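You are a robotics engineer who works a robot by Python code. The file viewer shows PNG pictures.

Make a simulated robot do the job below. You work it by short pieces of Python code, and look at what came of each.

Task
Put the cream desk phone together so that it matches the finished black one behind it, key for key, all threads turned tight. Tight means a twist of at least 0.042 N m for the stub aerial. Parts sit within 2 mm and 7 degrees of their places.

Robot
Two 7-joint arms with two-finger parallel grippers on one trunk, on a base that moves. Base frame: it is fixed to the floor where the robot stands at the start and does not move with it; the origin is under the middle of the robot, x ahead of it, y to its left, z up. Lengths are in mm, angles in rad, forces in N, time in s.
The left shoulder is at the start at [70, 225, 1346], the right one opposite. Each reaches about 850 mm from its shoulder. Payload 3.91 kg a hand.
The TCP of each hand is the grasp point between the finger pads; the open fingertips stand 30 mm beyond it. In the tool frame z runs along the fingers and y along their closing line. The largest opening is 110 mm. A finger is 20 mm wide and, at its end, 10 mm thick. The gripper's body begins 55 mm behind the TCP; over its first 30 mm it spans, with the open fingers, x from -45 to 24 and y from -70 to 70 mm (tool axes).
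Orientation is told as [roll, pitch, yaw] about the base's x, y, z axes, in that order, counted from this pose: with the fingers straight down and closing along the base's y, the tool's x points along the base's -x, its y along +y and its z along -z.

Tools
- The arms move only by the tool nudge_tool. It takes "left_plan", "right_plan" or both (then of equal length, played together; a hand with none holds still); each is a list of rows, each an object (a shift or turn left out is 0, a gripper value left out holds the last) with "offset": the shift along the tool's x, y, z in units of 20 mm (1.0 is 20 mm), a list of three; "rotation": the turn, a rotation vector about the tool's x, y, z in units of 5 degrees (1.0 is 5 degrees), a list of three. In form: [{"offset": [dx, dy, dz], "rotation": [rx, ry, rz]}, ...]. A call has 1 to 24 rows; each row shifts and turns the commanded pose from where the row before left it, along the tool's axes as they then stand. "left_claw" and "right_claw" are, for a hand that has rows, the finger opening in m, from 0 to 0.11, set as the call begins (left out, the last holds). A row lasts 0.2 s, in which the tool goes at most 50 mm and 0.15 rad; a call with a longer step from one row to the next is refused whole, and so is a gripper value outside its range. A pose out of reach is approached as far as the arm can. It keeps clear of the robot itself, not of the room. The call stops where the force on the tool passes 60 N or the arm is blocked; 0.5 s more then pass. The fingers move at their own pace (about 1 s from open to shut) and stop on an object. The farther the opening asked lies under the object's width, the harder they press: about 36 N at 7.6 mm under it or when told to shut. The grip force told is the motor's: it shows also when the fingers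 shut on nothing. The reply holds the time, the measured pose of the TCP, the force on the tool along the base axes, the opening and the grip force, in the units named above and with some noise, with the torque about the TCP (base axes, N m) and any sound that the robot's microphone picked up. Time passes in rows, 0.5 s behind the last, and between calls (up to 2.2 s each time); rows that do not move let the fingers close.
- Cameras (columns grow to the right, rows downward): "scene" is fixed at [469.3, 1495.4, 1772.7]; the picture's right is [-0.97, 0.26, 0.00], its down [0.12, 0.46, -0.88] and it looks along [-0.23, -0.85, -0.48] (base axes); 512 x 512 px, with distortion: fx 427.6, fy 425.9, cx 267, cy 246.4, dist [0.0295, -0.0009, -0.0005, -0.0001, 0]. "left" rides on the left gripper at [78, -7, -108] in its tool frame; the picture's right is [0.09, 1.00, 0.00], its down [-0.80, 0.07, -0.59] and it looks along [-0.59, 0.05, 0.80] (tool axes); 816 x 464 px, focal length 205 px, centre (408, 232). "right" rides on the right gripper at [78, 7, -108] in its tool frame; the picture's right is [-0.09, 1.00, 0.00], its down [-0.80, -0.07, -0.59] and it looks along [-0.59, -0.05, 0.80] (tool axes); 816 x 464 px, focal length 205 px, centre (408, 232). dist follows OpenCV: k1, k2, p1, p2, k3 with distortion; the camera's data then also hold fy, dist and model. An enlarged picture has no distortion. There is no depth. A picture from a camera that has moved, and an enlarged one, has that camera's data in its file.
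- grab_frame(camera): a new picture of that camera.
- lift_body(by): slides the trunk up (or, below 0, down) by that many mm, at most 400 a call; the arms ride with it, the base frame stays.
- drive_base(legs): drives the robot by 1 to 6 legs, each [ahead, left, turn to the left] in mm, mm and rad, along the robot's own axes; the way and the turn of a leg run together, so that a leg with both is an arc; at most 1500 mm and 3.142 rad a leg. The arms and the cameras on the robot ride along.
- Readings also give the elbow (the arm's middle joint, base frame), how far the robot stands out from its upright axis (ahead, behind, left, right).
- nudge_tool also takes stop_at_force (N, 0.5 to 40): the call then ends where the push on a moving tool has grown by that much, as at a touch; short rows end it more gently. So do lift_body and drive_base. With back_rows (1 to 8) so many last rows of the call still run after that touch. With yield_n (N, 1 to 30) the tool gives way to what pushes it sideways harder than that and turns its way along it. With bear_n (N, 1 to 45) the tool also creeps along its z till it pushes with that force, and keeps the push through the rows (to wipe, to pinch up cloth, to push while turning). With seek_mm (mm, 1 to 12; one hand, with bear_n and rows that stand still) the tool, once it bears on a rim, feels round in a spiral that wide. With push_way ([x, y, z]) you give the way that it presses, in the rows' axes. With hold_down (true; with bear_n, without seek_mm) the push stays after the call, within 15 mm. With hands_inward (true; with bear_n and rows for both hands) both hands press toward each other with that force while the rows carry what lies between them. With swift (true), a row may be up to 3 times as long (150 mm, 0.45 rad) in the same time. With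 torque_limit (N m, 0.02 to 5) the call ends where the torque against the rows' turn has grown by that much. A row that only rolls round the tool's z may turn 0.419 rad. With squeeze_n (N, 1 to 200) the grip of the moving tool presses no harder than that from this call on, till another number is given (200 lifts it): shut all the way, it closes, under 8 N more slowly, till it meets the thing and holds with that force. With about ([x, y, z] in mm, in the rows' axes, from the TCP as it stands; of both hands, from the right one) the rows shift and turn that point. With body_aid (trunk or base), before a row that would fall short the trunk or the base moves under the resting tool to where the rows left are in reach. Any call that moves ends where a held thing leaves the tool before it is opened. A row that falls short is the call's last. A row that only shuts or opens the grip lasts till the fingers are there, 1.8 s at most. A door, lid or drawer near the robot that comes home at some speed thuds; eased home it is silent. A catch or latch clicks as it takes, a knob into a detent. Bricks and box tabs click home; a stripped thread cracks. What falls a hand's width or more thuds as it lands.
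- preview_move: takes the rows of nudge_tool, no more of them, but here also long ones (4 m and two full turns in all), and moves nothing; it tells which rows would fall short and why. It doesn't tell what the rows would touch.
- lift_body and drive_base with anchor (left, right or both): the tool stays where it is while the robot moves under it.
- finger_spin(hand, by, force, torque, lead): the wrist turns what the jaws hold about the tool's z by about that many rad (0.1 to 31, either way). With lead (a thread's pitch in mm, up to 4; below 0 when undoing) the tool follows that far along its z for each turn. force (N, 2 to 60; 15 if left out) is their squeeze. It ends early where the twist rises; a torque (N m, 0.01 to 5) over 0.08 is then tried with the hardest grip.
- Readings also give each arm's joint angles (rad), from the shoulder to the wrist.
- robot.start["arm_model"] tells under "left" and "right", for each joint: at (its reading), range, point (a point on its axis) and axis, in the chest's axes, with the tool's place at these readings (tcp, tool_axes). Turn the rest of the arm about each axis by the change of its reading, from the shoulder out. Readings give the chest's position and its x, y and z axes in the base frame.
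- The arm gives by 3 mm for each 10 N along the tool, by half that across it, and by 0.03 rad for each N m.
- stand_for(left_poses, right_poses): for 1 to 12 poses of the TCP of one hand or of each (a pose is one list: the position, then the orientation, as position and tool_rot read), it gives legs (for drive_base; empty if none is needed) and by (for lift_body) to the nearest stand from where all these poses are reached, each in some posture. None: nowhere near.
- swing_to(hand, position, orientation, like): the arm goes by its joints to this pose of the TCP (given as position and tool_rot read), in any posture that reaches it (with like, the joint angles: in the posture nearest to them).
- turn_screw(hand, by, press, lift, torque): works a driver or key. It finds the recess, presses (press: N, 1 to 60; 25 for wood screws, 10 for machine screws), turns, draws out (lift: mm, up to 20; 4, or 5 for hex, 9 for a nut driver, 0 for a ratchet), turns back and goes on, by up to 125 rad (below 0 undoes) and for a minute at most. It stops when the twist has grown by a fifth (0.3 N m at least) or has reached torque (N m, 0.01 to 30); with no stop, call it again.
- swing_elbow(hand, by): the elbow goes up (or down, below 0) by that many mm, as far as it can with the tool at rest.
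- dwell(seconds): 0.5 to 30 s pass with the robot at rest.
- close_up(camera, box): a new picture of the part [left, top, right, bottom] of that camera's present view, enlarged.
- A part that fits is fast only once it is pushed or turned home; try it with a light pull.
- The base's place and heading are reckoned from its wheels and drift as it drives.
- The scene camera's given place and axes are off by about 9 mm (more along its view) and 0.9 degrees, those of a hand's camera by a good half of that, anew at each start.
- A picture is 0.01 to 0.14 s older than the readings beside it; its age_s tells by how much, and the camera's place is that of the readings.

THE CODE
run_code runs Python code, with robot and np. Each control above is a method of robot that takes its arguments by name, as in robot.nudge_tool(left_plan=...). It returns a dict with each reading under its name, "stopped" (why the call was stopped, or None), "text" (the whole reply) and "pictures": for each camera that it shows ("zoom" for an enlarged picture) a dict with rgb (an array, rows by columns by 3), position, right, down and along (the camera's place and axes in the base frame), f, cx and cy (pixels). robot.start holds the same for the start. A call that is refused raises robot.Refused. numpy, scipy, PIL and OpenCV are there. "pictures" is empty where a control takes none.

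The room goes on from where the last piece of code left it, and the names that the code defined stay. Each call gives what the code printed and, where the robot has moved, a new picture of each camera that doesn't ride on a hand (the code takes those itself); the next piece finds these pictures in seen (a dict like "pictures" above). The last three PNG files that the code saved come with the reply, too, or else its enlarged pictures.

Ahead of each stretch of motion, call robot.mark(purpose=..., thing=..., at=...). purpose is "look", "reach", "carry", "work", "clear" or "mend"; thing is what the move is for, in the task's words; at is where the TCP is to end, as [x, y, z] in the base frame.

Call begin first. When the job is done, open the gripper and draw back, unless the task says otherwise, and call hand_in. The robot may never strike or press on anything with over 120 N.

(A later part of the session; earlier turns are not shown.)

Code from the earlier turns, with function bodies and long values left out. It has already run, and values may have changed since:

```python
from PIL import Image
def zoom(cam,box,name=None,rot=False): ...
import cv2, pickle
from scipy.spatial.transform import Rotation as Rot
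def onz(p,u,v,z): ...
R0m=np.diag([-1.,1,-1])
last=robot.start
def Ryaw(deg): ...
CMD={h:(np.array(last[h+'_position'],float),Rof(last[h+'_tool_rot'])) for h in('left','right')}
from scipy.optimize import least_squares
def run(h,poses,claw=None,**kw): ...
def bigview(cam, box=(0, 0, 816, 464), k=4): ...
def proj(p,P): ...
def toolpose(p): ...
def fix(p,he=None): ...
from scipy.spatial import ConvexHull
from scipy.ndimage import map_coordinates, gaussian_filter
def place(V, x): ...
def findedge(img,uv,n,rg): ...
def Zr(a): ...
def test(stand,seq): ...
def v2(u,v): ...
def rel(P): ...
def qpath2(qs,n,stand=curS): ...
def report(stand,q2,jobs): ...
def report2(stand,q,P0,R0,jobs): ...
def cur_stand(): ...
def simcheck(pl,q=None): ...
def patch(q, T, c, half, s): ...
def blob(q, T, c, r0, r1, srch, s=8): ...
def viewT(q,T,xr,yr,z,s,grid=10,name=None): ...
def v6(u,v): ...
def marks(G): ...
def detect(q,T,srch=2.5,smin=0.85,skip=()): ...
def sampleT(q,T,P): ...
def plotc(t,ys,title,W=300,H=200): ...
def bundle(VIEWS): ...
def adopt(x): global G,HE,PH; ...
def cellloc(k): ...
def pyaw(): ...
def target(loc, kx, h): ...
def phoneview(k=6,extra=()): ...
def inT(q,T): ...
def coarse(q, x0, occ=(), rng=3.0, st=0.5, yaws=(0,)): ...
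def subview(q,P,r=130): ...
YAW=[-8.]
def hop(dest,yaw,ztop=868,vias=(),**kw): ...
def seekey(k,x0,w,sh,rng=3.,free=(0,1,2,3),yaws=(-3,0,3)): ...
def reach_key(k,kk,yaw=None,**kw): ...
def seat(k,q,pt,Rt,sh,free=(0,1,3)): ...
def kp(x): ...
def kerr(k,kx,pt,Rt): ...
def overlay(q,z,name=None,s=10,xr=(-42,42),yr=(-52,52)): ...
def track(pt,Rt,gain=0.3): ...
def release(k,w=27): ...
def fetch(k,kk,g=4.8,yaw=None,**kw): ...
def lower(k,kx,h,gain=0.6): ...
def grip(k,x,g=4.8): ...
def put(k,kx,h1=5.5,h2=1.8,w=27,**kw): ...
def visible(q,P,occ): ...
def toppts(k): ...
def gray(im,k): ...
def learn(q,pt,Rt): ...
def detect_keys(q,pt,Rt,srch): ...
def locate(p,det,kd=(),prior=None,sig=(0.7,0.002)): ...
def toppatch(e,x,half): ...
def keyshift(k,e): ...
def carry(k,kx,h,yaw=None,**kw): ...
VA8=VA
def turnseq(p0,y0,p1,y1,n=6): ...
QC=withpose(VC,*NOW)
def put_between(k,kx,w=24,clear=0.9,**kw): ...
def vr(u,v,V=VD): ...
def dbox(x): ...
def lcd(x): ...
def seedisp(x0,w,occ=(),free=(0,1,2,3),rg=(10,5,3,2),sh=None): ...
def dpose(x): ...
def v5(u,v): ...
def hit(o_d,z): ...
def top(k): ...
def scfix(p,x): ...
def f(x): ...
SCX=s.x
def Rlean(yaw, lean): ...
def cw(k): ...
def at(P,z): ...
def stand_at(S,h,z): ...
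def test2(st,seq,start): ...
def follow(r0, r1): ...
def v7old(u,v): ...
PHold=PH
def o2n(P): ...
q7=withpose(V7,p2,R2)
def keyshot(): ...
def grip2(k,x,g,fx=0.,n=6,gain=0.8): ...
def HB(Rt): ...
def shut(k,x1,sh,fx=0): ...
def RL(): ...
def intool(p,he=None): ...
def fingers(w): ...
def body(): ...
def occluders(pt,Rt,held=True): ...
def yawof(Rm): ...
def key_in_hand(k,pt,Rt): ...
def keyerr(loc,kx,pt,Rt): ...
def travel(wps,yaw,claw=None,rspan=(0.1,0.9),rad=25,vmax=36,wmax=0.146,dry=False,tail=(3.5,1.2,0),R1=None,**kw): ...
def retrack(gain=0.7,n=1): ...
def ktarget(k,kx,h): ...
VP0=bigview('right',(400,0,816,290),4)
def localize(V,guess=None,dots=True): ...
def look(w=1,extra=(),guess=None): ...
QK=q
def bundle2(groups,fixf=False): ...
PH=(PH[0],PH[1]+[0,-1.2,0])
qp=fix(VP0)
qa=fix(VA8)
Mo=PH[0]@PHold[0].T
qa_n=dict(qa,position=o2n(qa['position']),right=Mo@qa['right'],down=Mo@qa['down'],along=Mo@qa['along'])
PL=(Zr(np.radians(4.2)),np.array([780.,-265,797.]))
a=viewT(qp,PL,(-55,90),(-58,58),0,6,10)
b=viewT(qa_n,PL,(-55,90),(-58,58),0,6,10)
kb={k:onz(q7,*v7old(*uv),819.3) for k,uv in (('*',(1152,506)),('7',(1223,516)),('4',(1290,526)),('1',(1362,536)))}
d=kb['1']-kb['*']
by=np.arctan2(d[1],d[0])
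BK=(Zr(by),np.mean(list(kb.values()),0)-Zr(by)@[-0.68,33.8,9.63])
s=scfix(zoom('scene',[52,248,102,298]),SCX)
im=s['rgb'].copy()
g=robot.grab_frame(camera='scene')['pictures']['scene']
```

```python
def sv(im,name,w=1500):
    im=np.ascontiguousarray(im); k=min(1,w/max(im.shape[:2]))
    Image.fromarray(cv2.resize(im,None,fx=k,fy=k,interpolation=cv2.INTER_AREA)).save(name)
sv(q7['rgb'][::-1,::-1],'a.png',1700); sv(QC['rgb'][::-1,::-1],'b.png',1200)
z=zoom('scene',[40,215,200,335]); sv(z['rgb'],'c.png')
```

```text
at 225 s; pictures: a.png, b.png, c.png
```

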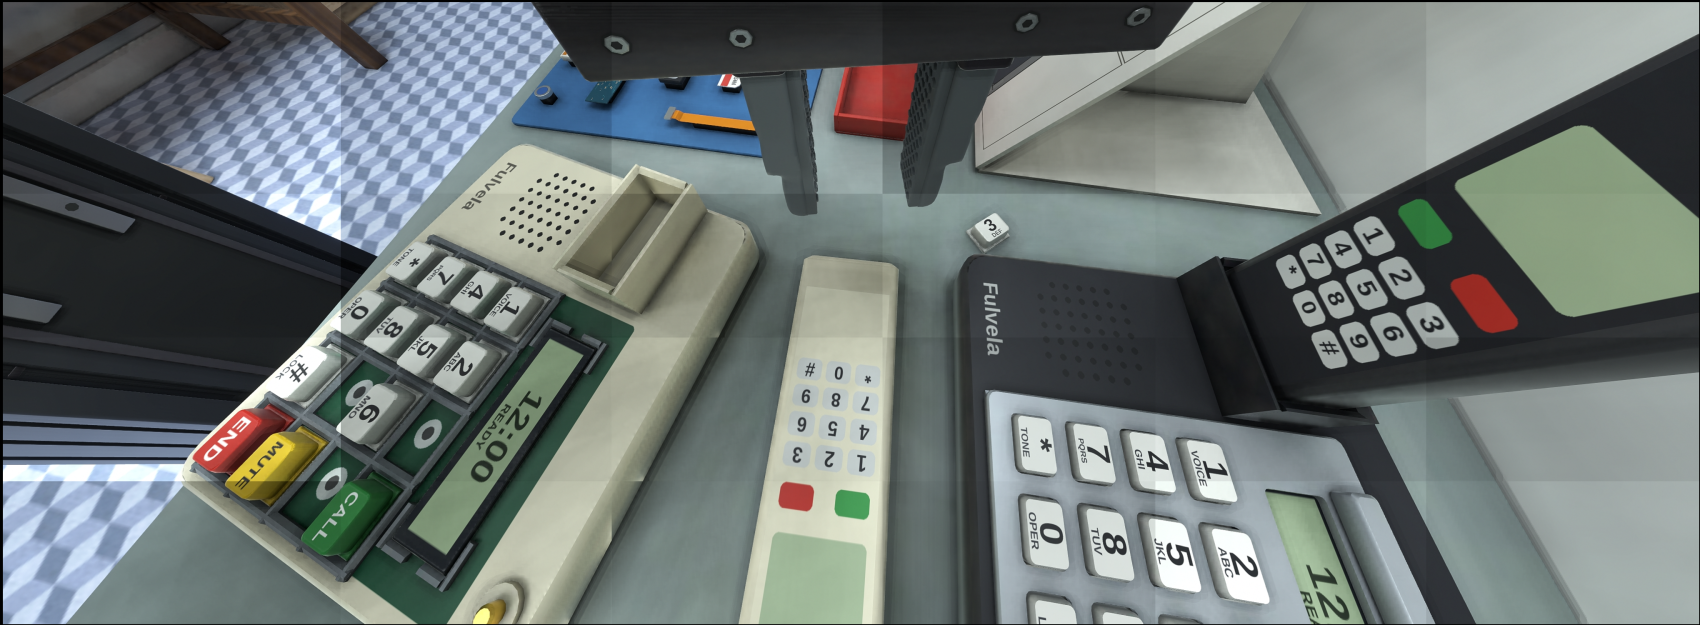

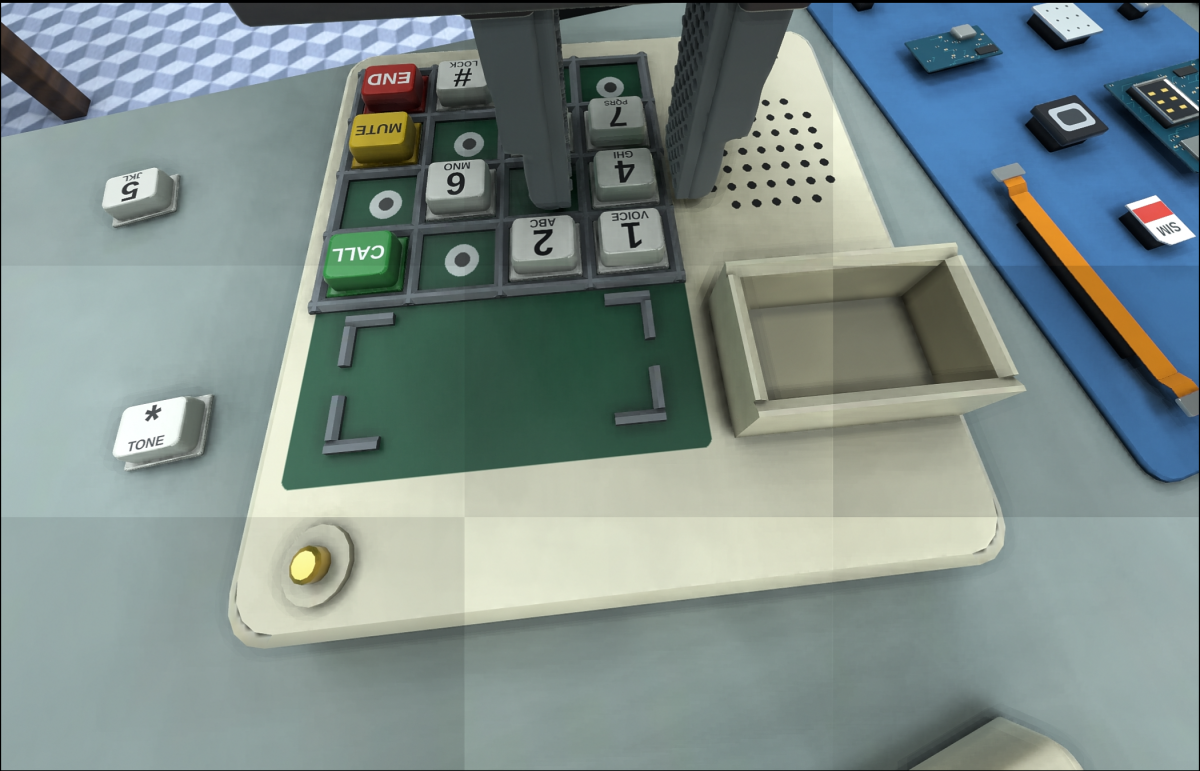

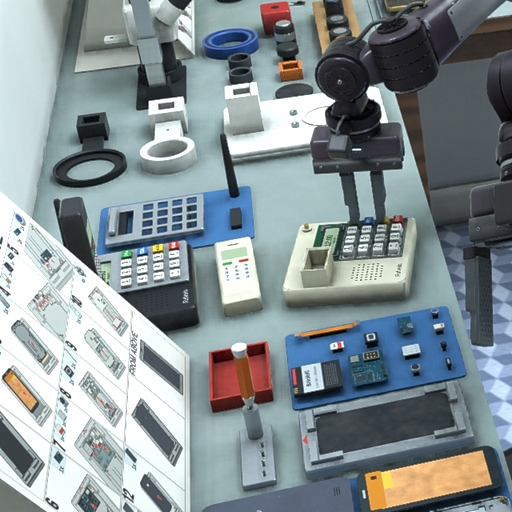

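```python
print(qp['rgb'].shape,qp['position'],qp['along'])
sv(qp['rgb'][::-1,::-1],'a.png',1500)
viewT(qp,PL,(-70,110),(-80,80),-3,6,10,'b.png')
for n in ['V1','V2','V3','V5','V6','V7','V9','VR','VD','VP0','VDS','VC','VA','VA8']:
    v=globals()[n]; print(n,v['rgb'].shape,np.array(v['position']).round(),np.array(v['along']).round(2), None if v.get('read') is None else v['read'].get('robot x, y, heading'))
```

```text
(1160, 1664, 3) [ 798.41 -384.61  941.63] [ 0.59  0.1  -0.8 ]
V1 (1200, 3264, 3) [ 469. -613. 1110.] [ 0.4   0.44 -0.81] [1.8, -0.9, 0.001]
V2 (1200, 2464, 3) [  701. -1232.  1110.] [ 0.39  0.45 -0.8 ] [219.4, -628.9, 0.017]
V3 (1200, 1664, 3) [  701. -1233.  1024.] [ 0.39  0.45 -0.8 ] [219.5, -629.1, 0.017]
V5 (1200, 2864, 3) [ 572. -607. 1151.] [ 0.39  0.45 -0.81] [145.2, -3.9, 0.001]
V6 (1200, 3264, 3) [ 407. -118. 1002.] [ 0.57 -0.13 -0.81] [145.2, -3.8, 0.001]
V7 (1500, 4080, 3) [695. -83. 997.] [-0.14  0.58 -0.8 ] [240.5, -82.5, 0.454]
V9 (760, 1680, 3) [ 749. -520.  952.] [ 0.2  -0.68 -0.71] [240.6, -82.6, 0.454]
VR (920, 2240, 3) [ 804. -388.  938.] [ 0.59  0.11 -0.8 ] [240.6, -82.6, 0.454]
VD (1020, 1080, 3) [ 695. -348.  936.] [ 0.01  0.6  -0.8 ] [145.2, -3.8, 0.001]
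VP0 (1160, 1664, 3) [ 804. -388.  938.] [ 0.59  0.11 -0.8 ] [240.6, -82.6, 0.454]
VDS (840, 816, 3) [ 544. -207.  954.] [ 0.13  0.58 -0.8 ] [145.3, -3.8, 0.001]
VC (1350, 2100, 3) [602. -92. 954.] [-0.58  0.13 -0.8 ] [145.2, -3.8, 0.001]
VA (1160, 1200, 3) [ 669. -344.  936.] [-0.21  0.56 -0.8 ] [145.2, -3.8, 0.001]
VA8 (1160, 1200, 3) [ 669. -344.  936.] [-0.21  0.56 -0.8 ] [145.2, -3.8, 0.001]
at 225 s; pictures: a.png, b.png
```

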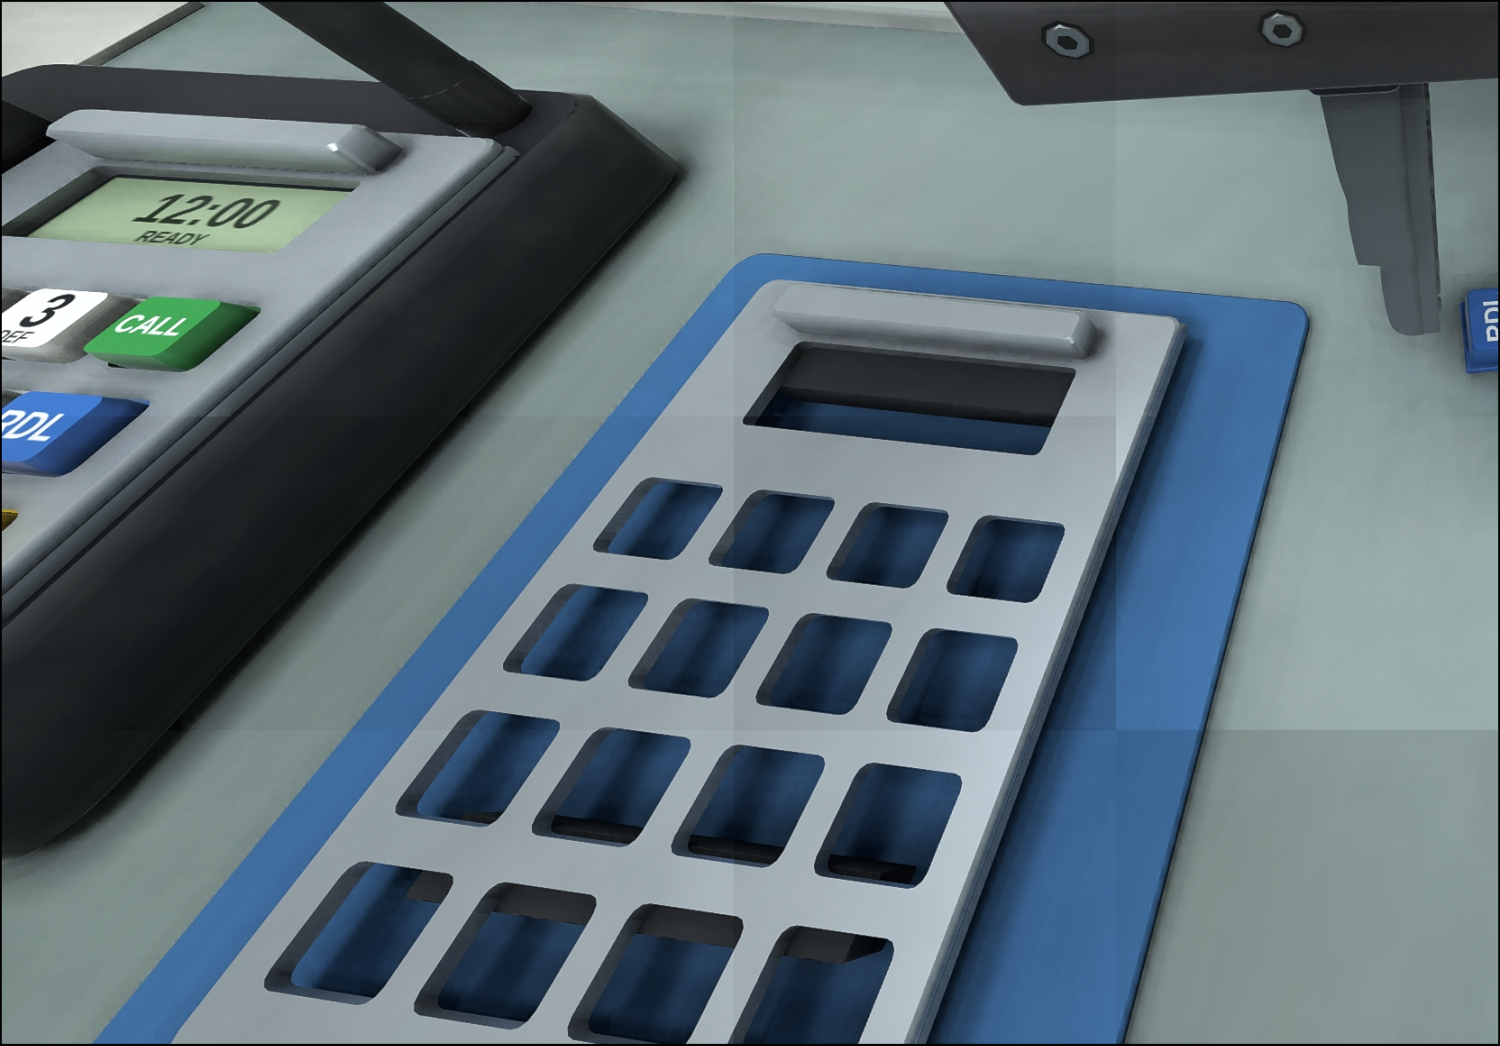

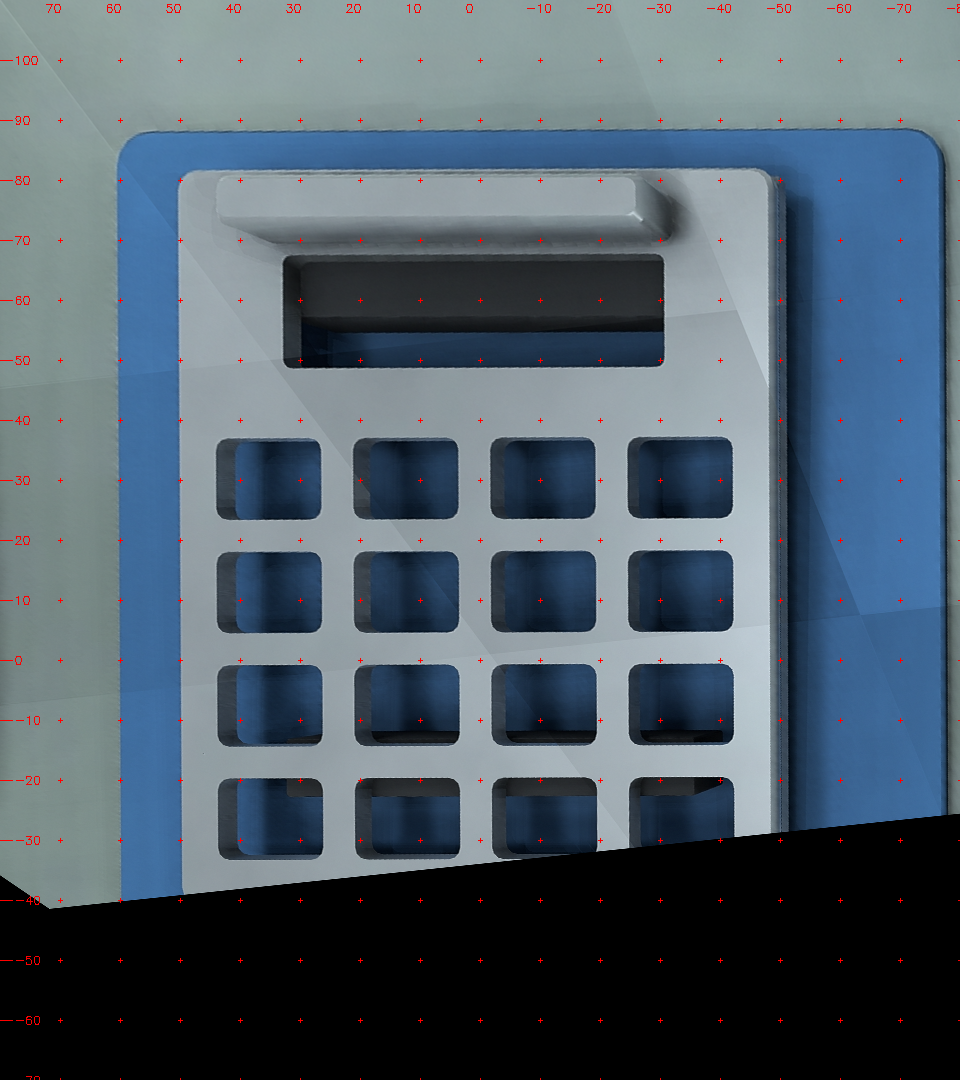

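```python
PD=dict(a=6.8,b=8.8,wx=56.3,wa=9.3,wb=31.8)
def plate_edges(D=None):
    D=D or PD; P=[];N=[]
    def add(cx,cy,a,b,r=2.6):
        for t in np.linspace(-1,1,max(3,int((a-r)*1.0))):
            for s in(-1,1): P.append([cx+t*(a-r),cy+s*b,0]);N.append([0,s,0])
        for t in np.linspace(-1,1,max(3,int((b-r)*0.8))):
            for s in(-1,1): P.append([cx+s*a,cy+t*(b-r),0]);N.append([s,0,0])
    for r_ in range(4):
        for c_ in range(4): add((1.5-r_)*19,(1.5-c_)*23,D['a'],D['b'])
    add(D['wx'],0,D['wa'],D['wb'])
    return np.array(P,float),np.array(N,float)
def Tof(x): return Rot.from_euler('xyz',[x[4],x[5],x[3]]).as_matrix(),np.array(x[:3])
def fitedges(q,P,N,x0,free=range(6),occ=(),ranges=(14,7,3,2,2),gmin=10,show=None,prior=None):
    img=gaussian_filter(q['rgb'].astype(np.float32),(0.6,0.6,0)); x=np.array(x0,float); free=list(free)
    Ho=[ConvexHull(proj(q,V)) for V in occ]
    for rg in ranges:
        W=place(P,x); uv=proj(q,W); Tn=np.cross(N,[0,0,1]); t=proj(q,place(P+Tn*0.1,x))-uv; t/=np.linalg.norm(t,axis=1)[:,None]; n=np.stack([-t[:,1],t[:,0]],1)
        ins=(uv[:,0]>rg+3)&(uv[:,1]>rg+3)&(uv[:,0]<img.shape[1]-rg-3)&(uv[:,1]<img.shape[0]-rg-3)
        for H2 in Ho: ins&=(uv@H2.equations[:,:2].T+H2.equations[:,2]).max(1)>4
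        tt,g=findedge(img,uv,n,rg); ok=ins&(g>gmin); tg=(uv+n*tt[:,None])[ok]
        def f(v):
            y=x.copy();y[free]=v; r=((proj(q,place(P[ok],y))-tg)*n[ok]).sum(1)
            return r if prior is None else np.r_[r,prior(y)]
        s=least_squares(f,x[free],loss='cauchy',f_scale=max(0.5,rg/5),x_scale=np.array([1,1,1,.01,.01,.01])[free]); x[free]=s.x
    res=s.fun[:ok.sum()]
    if show:
        im=q['rgb'].copy(); U=proj(q,place(P[ok],x))
        for a_,e in zip(U,res): cv2.circle(im,(int(a_[0]),int(a_[1])),2,(0,255,0) if abs(e)<1.2 else (255,0,255),-1)
        sv(im[::-1,::-1],show,1300)
    return x,float(np.median(np.abs(res))),int(ok.sum()),float((np.abs(res)<1.2).mean())
x0=np.r_[PL[0]@[1.8,1.0,-3]+PL[1],np.radians(4.2),0,0]
xp=fitedges(qp,*plate_edges(),x0,show='a.png'); print(xp, np.degrees(xp[0][3:]))
for k,vals in dict(a=(6.6,6.7,6.8,6.9),b=(8.6,8.7,8.8,8.9),wx=(56,56.3,56.5,56.8),wa=(9,9.3,9.6),wb=(31.4,31.8,32.1)).items():
    print(k,[(v,)+tuple(np.round(fitedges(qp,*plate_edges(dict(PD,**{k:v})),xp[0],ranges=(3,2))[1::2],3)) for v in vals])
PLT=Tof(xp[0]); viewT(qp,PLT,(40,90),(-55,55),0,11,10,'b.png'); viewT(qp,PLT,(40,90),(-55,55),9,11,10,'c.png')
```

```text
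(array([ 781.86, -263.42,  793.32,    0.08,   -0.  ,   -0.  ]), 0.13381808934230852, 306, 0.9281045751633987) [ 4.39 -0.1  -0.14]
a [(6.6, np.float64(0.435), np.float64(0.891)), (6.7, np.float64(0.284), np.float64(0.931)), (6.8, np.float64(0.135), np.float64(0.928)), (6.9, np.float64(0.206), np.float64(0.898))]
b [(8.6, np.float64(0.278), np.float64(0.797)), (8.7, np.float64(0.238), np.float64(0.915)), (8.8, np.float64(0.135), np.float64(0.928)), (8.9, np.float64(0.279), np.float64(0.94))]
wx [(56, np.float64(0.212), np.float64(0.931)), (56.3, np.float64(0.135), np.float64(0.928)), (56.5, np.float64(0.144), np.float64(1.0)), (56.8, np.float64(0.162), np.float64(0.948))]
wa [(9, np.float64(0.152), np.float64(0.899)), (9.3, np.float64(0.135), np.float64(0.928)), (9.6, np.float64(0.133), np.float64(0.925))]
wb [(31.4, np.float64(0.136), np.float64(0.915)), (31.8, np.float64(0.135), np.float64(0.928)), (32.1, np.float64(0.127), np.float64(0.925))]
at 225 s; pictures: a.png, b.png, c.png
```

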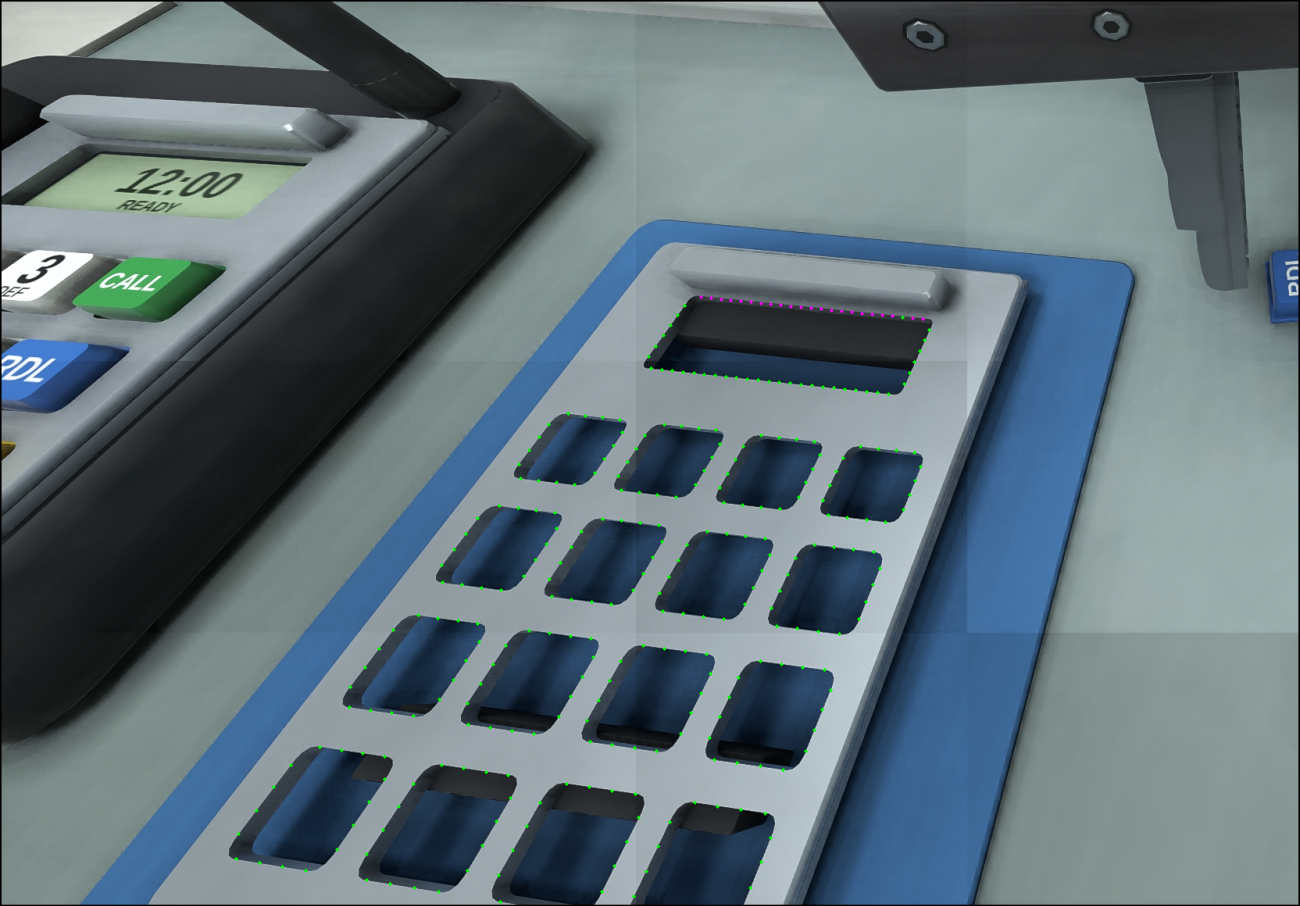

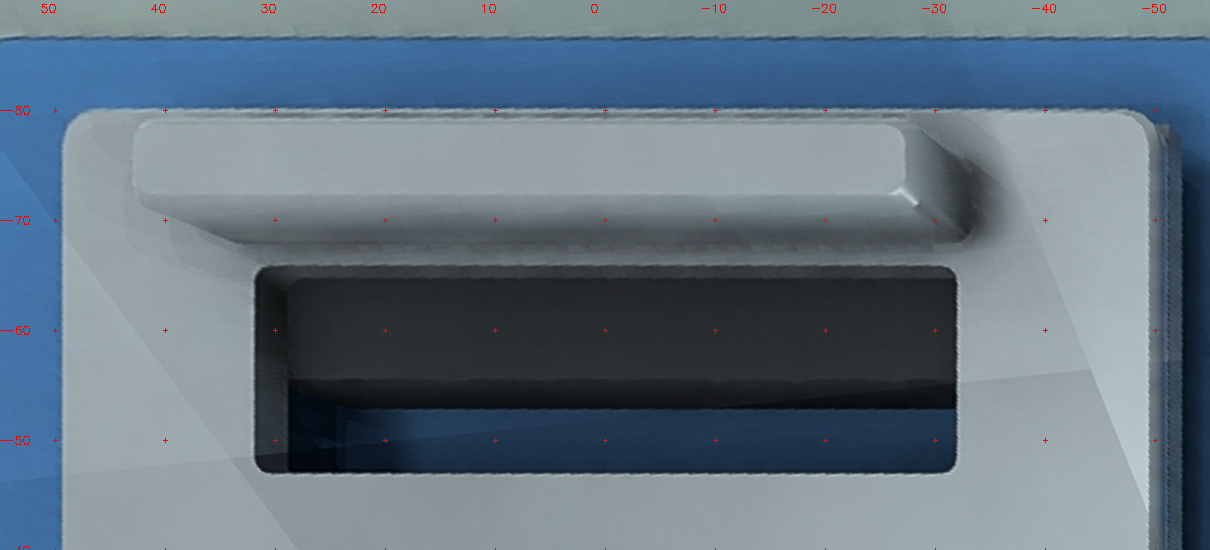

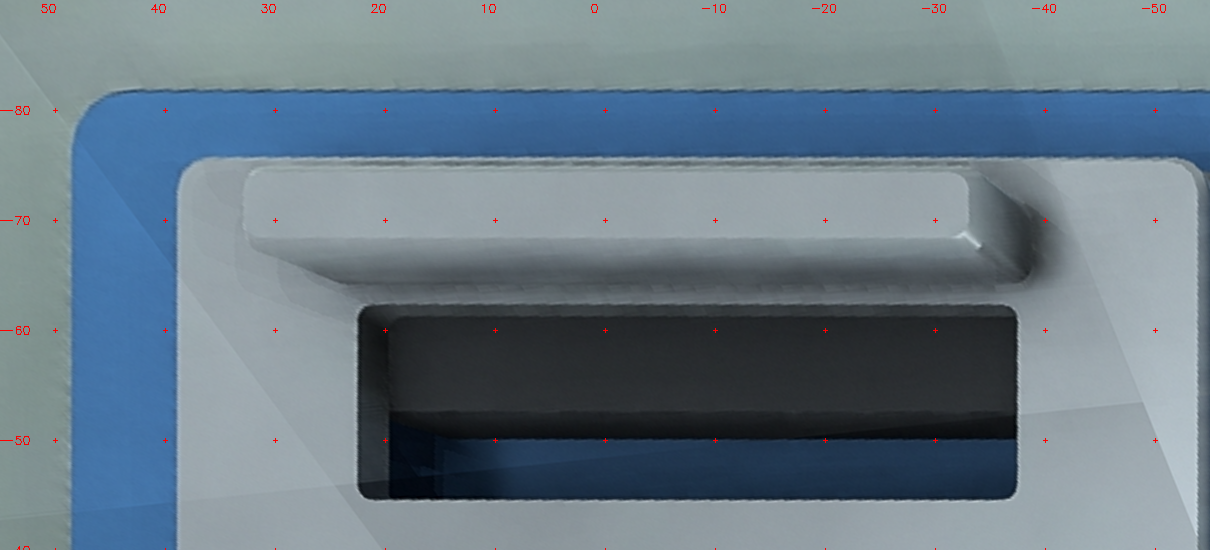

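```python
PD.update(wx=56.45,wa=9.4,wb=31.9)
RIB=np.array([71.5,0,0]); rb=PLT[0]@RIB+PLT[1]; yw=np.degrees(xp[0][3])-90; print(rb,yw)
retrack(0.5)
dest=np.r_[rb[:2],rb[2]+30+11.5]
pl=hop(dest,yw,ztop=872,dry=True,tail=(3,0.8,0),vmax=42)
print(np.array([p for p,_ in pl]).round(1))
robot.mark(purpose='reach',thing='face plate',at=(rb+[0,0,31]).round(1).tolist())
r=hop(dest,yw,ztop=872,tail=(3,0.8,0),vmax=42)
VP1=bigview('right',(330,60,640,330),4); qp1=fix(VP1)
xp1=fitedges(qp1,*plate_edges(),xp[0],occ=[V@(toolpose(VP1)[1]@R0m).T+toolpose(VP1)[0] for V in fingers(last['right_width'])],ranges=(22,14,7,3,2,2),show='a.png'); print(xp1,np.degrees(xp1[0][3:]))
pt,Rt=toolpose(VP1); T1=Tof(xp1[0]); print('TCP in plate frame',T1[0].T@(pt-T1[1]),'yaw',yawof(Rt))
```

```text
[ 853.15 -257.94  793.49] -85.60995711011599
  sim n 14 True mg 0.33 j 5 elb [   5. -235. -293.] q6@cam - end [ 0.3   0.06  0.42  1.17  0.6  -1.45  0.93]
every row is in reach
[[ 521.7 -142.7  868.5]
 [ 560.2 -156.   872. ]
 [ 599.1 -169.6  872. ]
 [ 638.  -183.1  872. ]
 [ 676.9 -196.6  872. ]
 [ 715.8 -210.2  872. ]
 [ 754.7 -223.7  872. ]
 [ 793.6 -237.2  872. ]
 [ 832.5 -250.8  871.9]
 [ 853.  -257.9  854.3]
 [ 853.1 -257.9  842. ]
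 [ 853.1 -257.9  838. ]
 [ 853.1 -257.9  835.8]
 [ 853.1 -257.9  835. ]]
  sim n 14 True mg 0.33 j 5 elb [   5. -235. -293.] q6@cam - end [ 0.3   0.06  0.42  1.17  0.6  -1.45  0.93]
right pos [ 852.2 -257.9  833.7] err [-0.95  0.04 -1.29] rot err [-2.37  4.84 -3.83] F [-0.1, 0.1, 0.3] w 21.8 gf 0.0 stop None t 228.1
(array([ 779.99, -263.53,  794.88,    0.08,    0.  ,    0.  ]), 0.10378976640827317, 109, 1.0) [4.3  0.07 0.05]
TCP in plate frame [71.7  -0.61 38.87] yaw -85.9096353730905
at 228 s; pictures: scene, a.png
```

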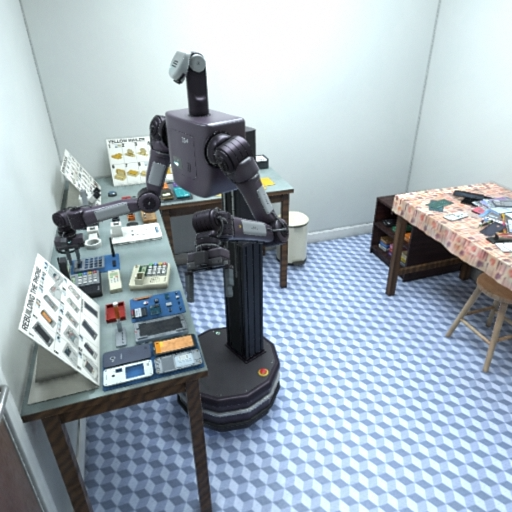

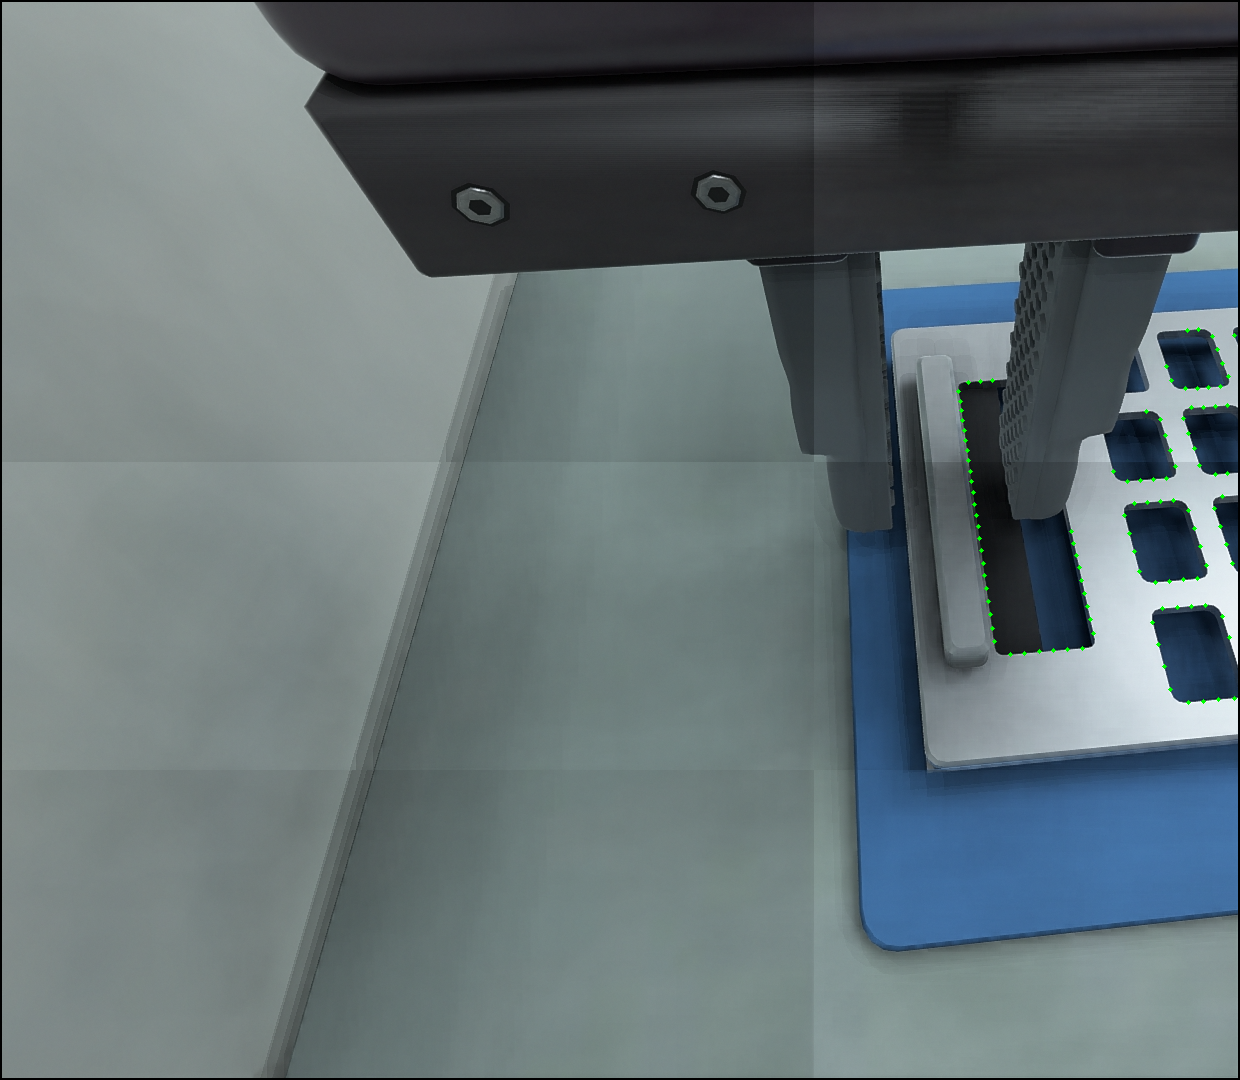

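```python
def plateshot(box=(190,175,480,320),k=4):
    V=bigview('right',box,k); return V
def plate_in_hand(V,x0,show=None,ranges=(14,7,3,2,2)):
    q=intool(V); occ=fingers(last['right_width'])
    return fitedges(q,*plate_edges(),x0,occ=occ,ranges=ranges,show=show)
def hand2x(T,pt,Rt):
    Hh=HB(Rt); e=Rot.from_matrix(Hh.T@T[0]).as_euler('xyz'); return np.r_[Hh.T@(T[1]-pt),e[2],e[0],e[1]]
VP1=plateshot(); xh0=plate_in_hand(VP1,hand2x(T1,pt,Rt),'a.png'); print(xh0,np.degrees(xh0[0][3:]))
Th=Tof(xh0[0]); tcp_pl=Th[0].T@(-Th[1]); print('TCP in plate',tcp_pl)
d=T1[0]@(np.array([71.5,0,31.0])-tcp_pl); print('move',d)
assert np.abs(d[:2]).max()<1.5 and -9.5<d[2]<-6.5
retrack(0.3)
p,Rm=CMD['right']; pm=pt
tgt=pm+d; Rt2=Ryaw(YAW[0])
r=run('right',[(p+(tgt-p)*f,Rt2) for f in (0.5,0.85,1,1)],stop_at_force=6)
VP2=plateshot(); xh1=plate_in_hand(VP2,xh0[0]+[0,0,-d[2],0,0,0],'b.png'); Th=Tof(xh1[0]); print(xh1,np.degrees(xh1[0][3:]),'TCP in plate',Th[0].T@(-Th[1]))
```

```text
(array([ -0.49, -71.61, -39.28,   1.57,   0.  ,  -0.  ]), 0.12233213091535737, 220, 1.0) [90.21  0.19 -0.29]
TCP in plate [71.8  -0.63 38.93]
move [-0.35  0.61 -7.93]
right pos [ 850.1 -258.4  825.6] err [-1.12 -0.2  -0.15] rot err [-2.37  4.84 -3.83] F [-0.1, 1.0, -0.6] w 21.8 gf 0.0 stop None t 229.1
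(array([  0.37, -70.36, -30.96,   1.57,   0.  ,  -0.01]), 0.11837642622848923, 224, 1.0) [90.23  0.14 -0.3 ] TCP in plate [70.52  0.17 30.6 ]
at 229 s; pictures: scene, a.png, b.png
```

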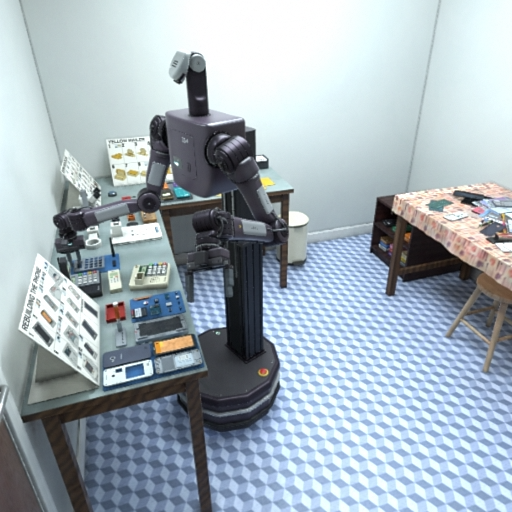

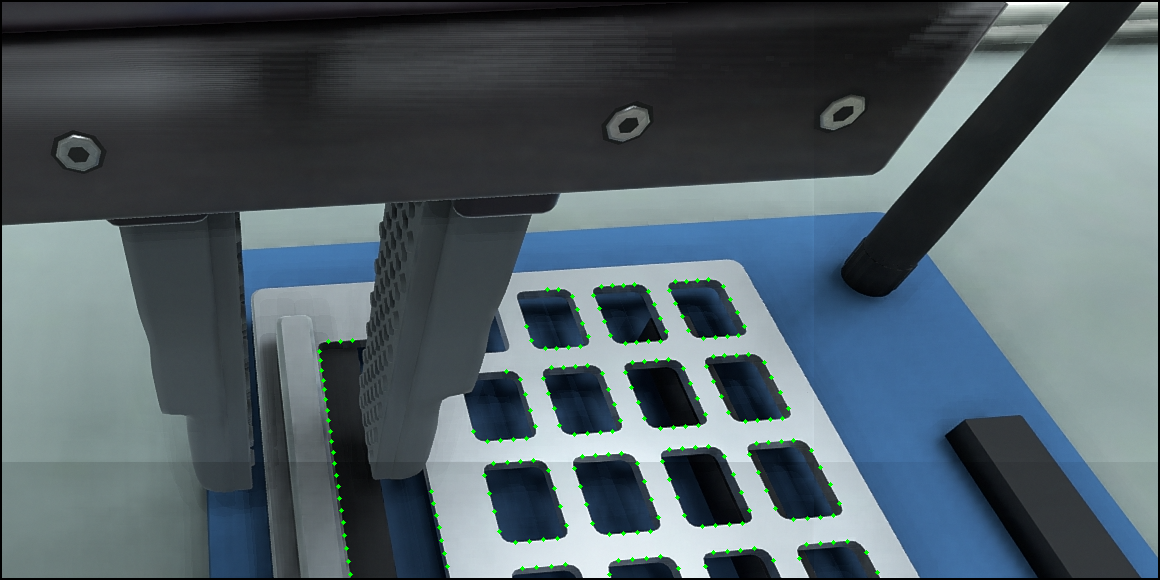

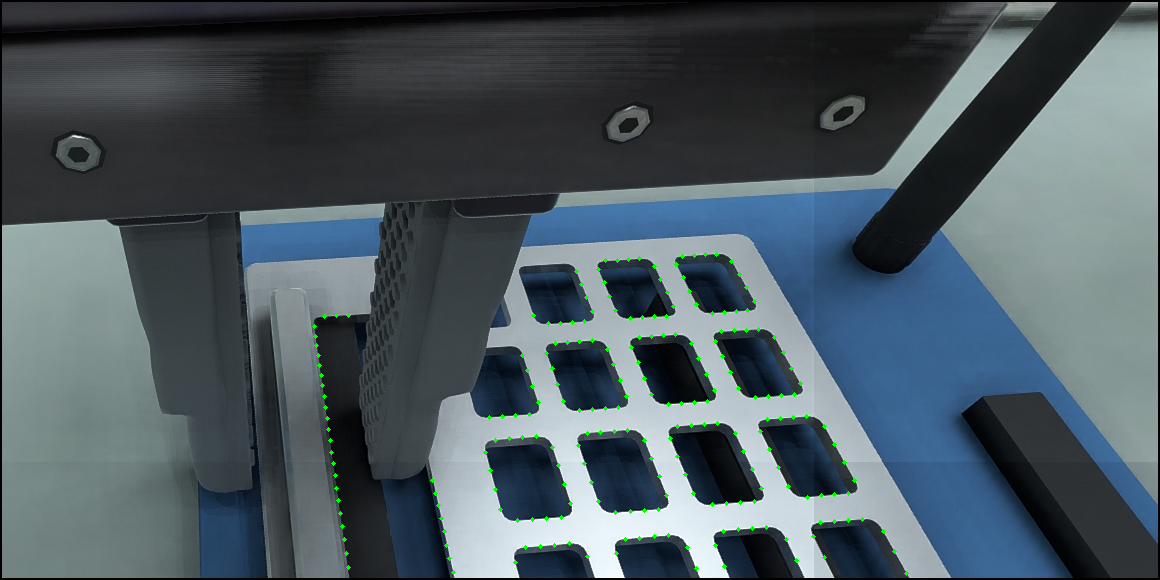

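```python
p,Rm=CMD['right']
r=run('right',[(p,Rm)],0,squeeze_n=36)
print(r['text'][:600])
VP3=plateshot((190,175,480,400)); xh2=plate_in_hand(VP3,xh1[0],'a.png'); Th=Tof(xh2[0]); print(xh2,np.degrees(xh2[0][3:]),'TCP in plate',Th[0].T@(-Th[1]))
```

```text
right pos [ 850.8 -257.4  825.4] err [-0.42  0.8  -0.35] rot err [2.68 4.22 4.18] F [-0.8, 0.5, 1.7] w 6.9 gf 36.2 stop None t 229.9
t: 229.9
left_position: [359.0, 542.0, 1118.6]
left_tool_rot: [0.447, -0.657, 0.747]
left_force: [0.3, 0.2, -0.3]
left_mean force: [-0.14, -0.19, -0.23]
left_torque: [0.02, -0.01, -0.01]
left_width: 109.7
left_finger_force: 0.0
left_joint angles: [-0.349, 0.321, 0.522, 2.307, 0.168, -1.491, -0.002]
left_elbow: [88.3, 208.8, 1090.4]
right_position: [850.8, -257.4, 825.4]
right_tool_rot: [-0.004, 0.003, -1.49]
right_force: [-0.8, 0.5, 1.7]
right_mean force: [-0.3, -0.06, 1.06]
right_torque: [0.02, 0.0, -0.01]
right_width: 6.9
right_finger_force: 36.2
right_joint angles: [0.29, 0.049, 0.44, 1.176
(array([  0.21, -71.56, -30.01,   1.57,  -0.  ,   0.02]), 0.08400676273658979, 233, 1.0) [90.22 -0.17  1.11] TCP in plate [70.97 -0.16 31.39]
at 230 s; pictures: scene, a.png
```

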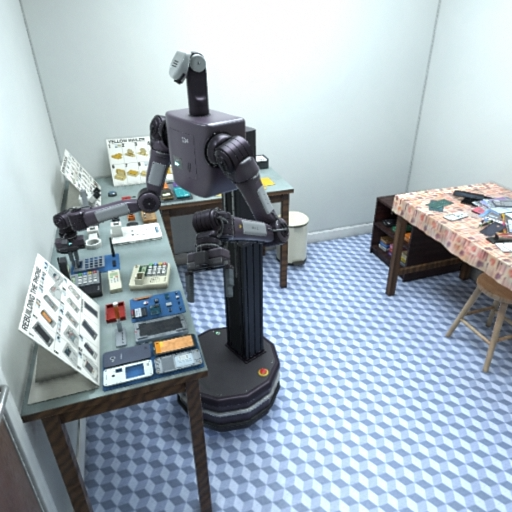

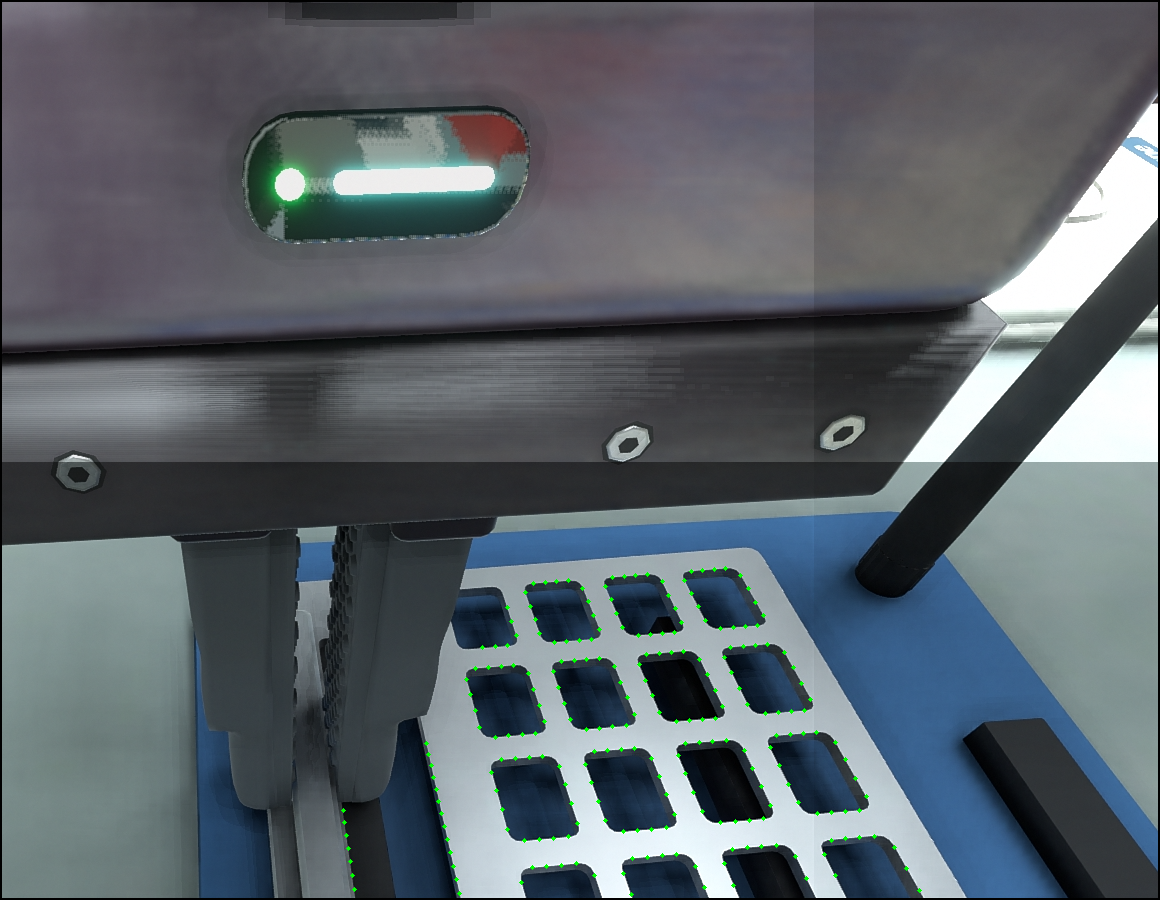

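```python
q=fix(VP3); VPA=VP3
u,v=vr(882,578,VP3); print('aerial base',onz(q,u,v,782))
Ta=(np.eye(3),np.array([700,-316,782.]))
viewT(q,Ta,(-25,25),(-25,25),0,14,10,'a.png')
GC=np.array([-0.68,-0.69,0])
def ptarget(xh,loc,level=True):
    # tool pose that puts the held plate (pose xh in the level hand frame) at loc in the phone frame
    Th=Tof(xh); Rh=Th[0] if level else Zr(xh[3]); Hh=PH[0]@Rh.T
    return PH[0]@loc+PH[1]-Hh@Th[1],Hh@R0m
tp,tR=ptarget(xh2[0],GC+[0,-1,30],False); print(tp,yawof(tR),np.allclose(Rlean(0,0),R0m))
p0=CMD['right'][0]
pl=travel([p0+[0,0,20],p0+[-6,22,52],[700,-170,880],[tp[0],tp[1],880],tp],yawof(tR),dry=True,tail=(),vmax=32,rad=18,rspan=(0.25,0.9))
cor=np.array([[x_,y_,0] for x_ in np.linspace(-44,80,30) for y_ in(-49.5,49.5)]+[[-44,y_,0] for y_ in np.linspace(-49.5,49.5,20)])
Th=Tof(xh2[0])
for p_,R_ in pl:
    W=(cor@Th[0].T+Th[1])@HB(R_).T+p_; print(p_.round(1),round(yawof(R_),1),'to aerial %.0f'%np.linalg.norm(W[:,:2]-[700,-316],axis=1).min(),'left edge y %.0f'%W[:,1].max(),'zmin %.0f'%(W[:,2].min()-6.5))
```

```text
aerial base [ 699.35 -320.61  782.  ]
[ 581.68 -114.62  869.65] -97.69855906238021 True
  sim n 13 True mg 0.32 j 6 elb [  92. -247. -298.] q6@cam - end [-0.37  0.2  -0.47  1.99  1.11 -1.58  1.56]
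every row is in reach
[ 850.9 -257.1  840.9] -85.6 to aerial 40 left edge y -207 zmin 803
[ 846.8 -243.3  867.2] -85.6 to aerial 38 left edge y -193 zmin 829
[ 825.5 -227.2  878.1] -85.6 to aerial 33 left edge y -177 zmin 840
[ 797.9 -214.6  878.5] -86.6 to aerial 46 left edge y -165 zmin 840
[ 770.3 -202.   878.9] -88.2 to aerial 62 left edge y -152 zmin 841
[ 742.6 -189.4  879.3] -89.8 to aerial 77 left edge y -140 zmin 841
[ 715.  -176.8  879.8] -91.4 to aerial 90 left edge y -125 zmin 842
[ 687.4 -164.1  880. ] -93.0 to aerial 102 left edge y -109 zmin 842
[ 659.9 -151.2  880. ] -94.6 to aerial 120 left edge y -93 zmin 842
[ 632.4 -138.3  880. ] -96.3 to aerial 143 left edge y -77 zmin 842
[ 604.8 -125.5  880. ] -97.7 to aerial 169 left edge y -61 zmin 842
[ 584.5 -115.9  877.5] -97.7 to aerial 188 left edge y -52 zmin 839
[ 581.7 -114.6  869.6] -97.7 to aerial 191 left edge y -50 zmin 831
at 230 s; pictures: scene, a.png
```

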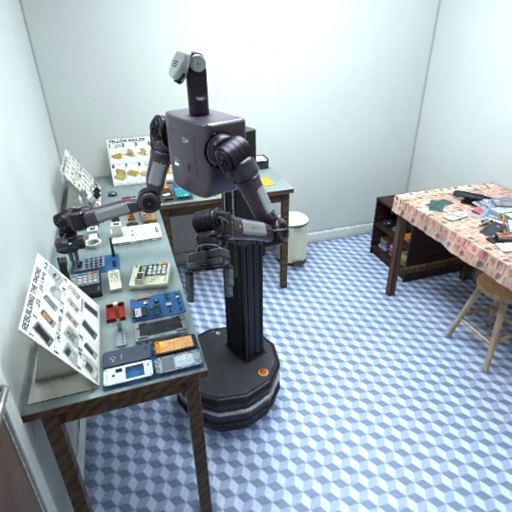

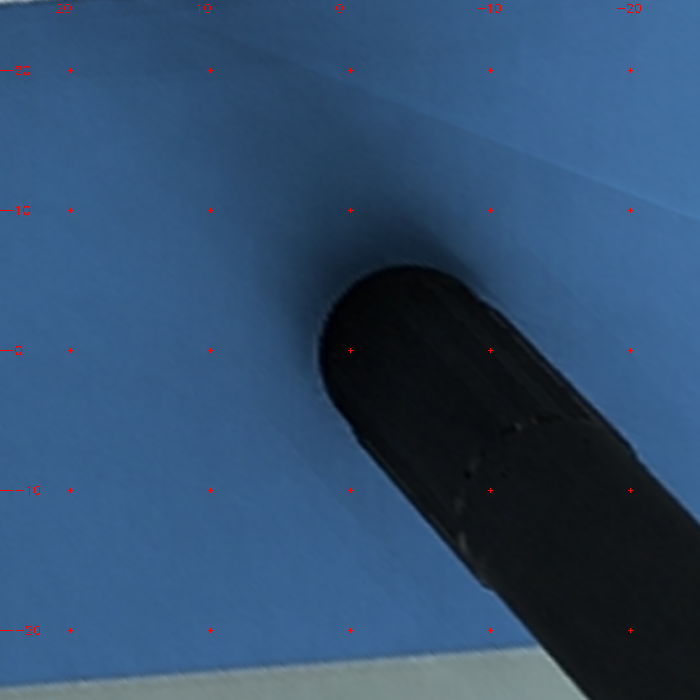

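```python
retrack(0.3); p0=CMD['right'][0]
robot.mark(purpose='carry',thing='face plate',at=(ptarget(xh2[0],GC+[0,0,6.5],False)[0]).round(1).tolist())
r=travel([p0+[0,0,20],p0+[-6,22,52],[700,-170,880],[tp[0],tp[1],880],tp+[0,0,2],],yawof(tR),tail=(),vmax=30,rad=18,rspan=(0.25,0.9))
VP4=bigview('right',(170,20,520,320),4)
xh3=plate_in_hand(VP4,xh2[0],'a.png',ranges=(10,5,3,2,2)); Th=Tof(xh3[0]); print(xh3,np.degrees(xh3[0][3:]),'TCP in plate',Th[0].T@(-Th[1]))
```

```text
sim n 14 True mg 0.32 j 6 elb [  79. -247. -298.] q6@cam - end [-0.36  0.21 -0.48  2.    1.11 -1.59  1.57]
right pos [ 583.  -115.6  869.6] err [ 1.32 -0.98 -2.05] rot err [-1.26 -1.85 -1.84] F [-0.2, -0.8, -0.3] w 6.9 gf 36.0 stop None t 233.8
(array([  0.06, -71.55, -30.33,   1.57,  -0.  ,   0.02]), 0.10102224062133097, 273, 0.989010989010989) [90.08 -0.22  0.87] TCP in plate [71.08 -0.17 31.41]
at 234 s; pictures: scene, a.png
```

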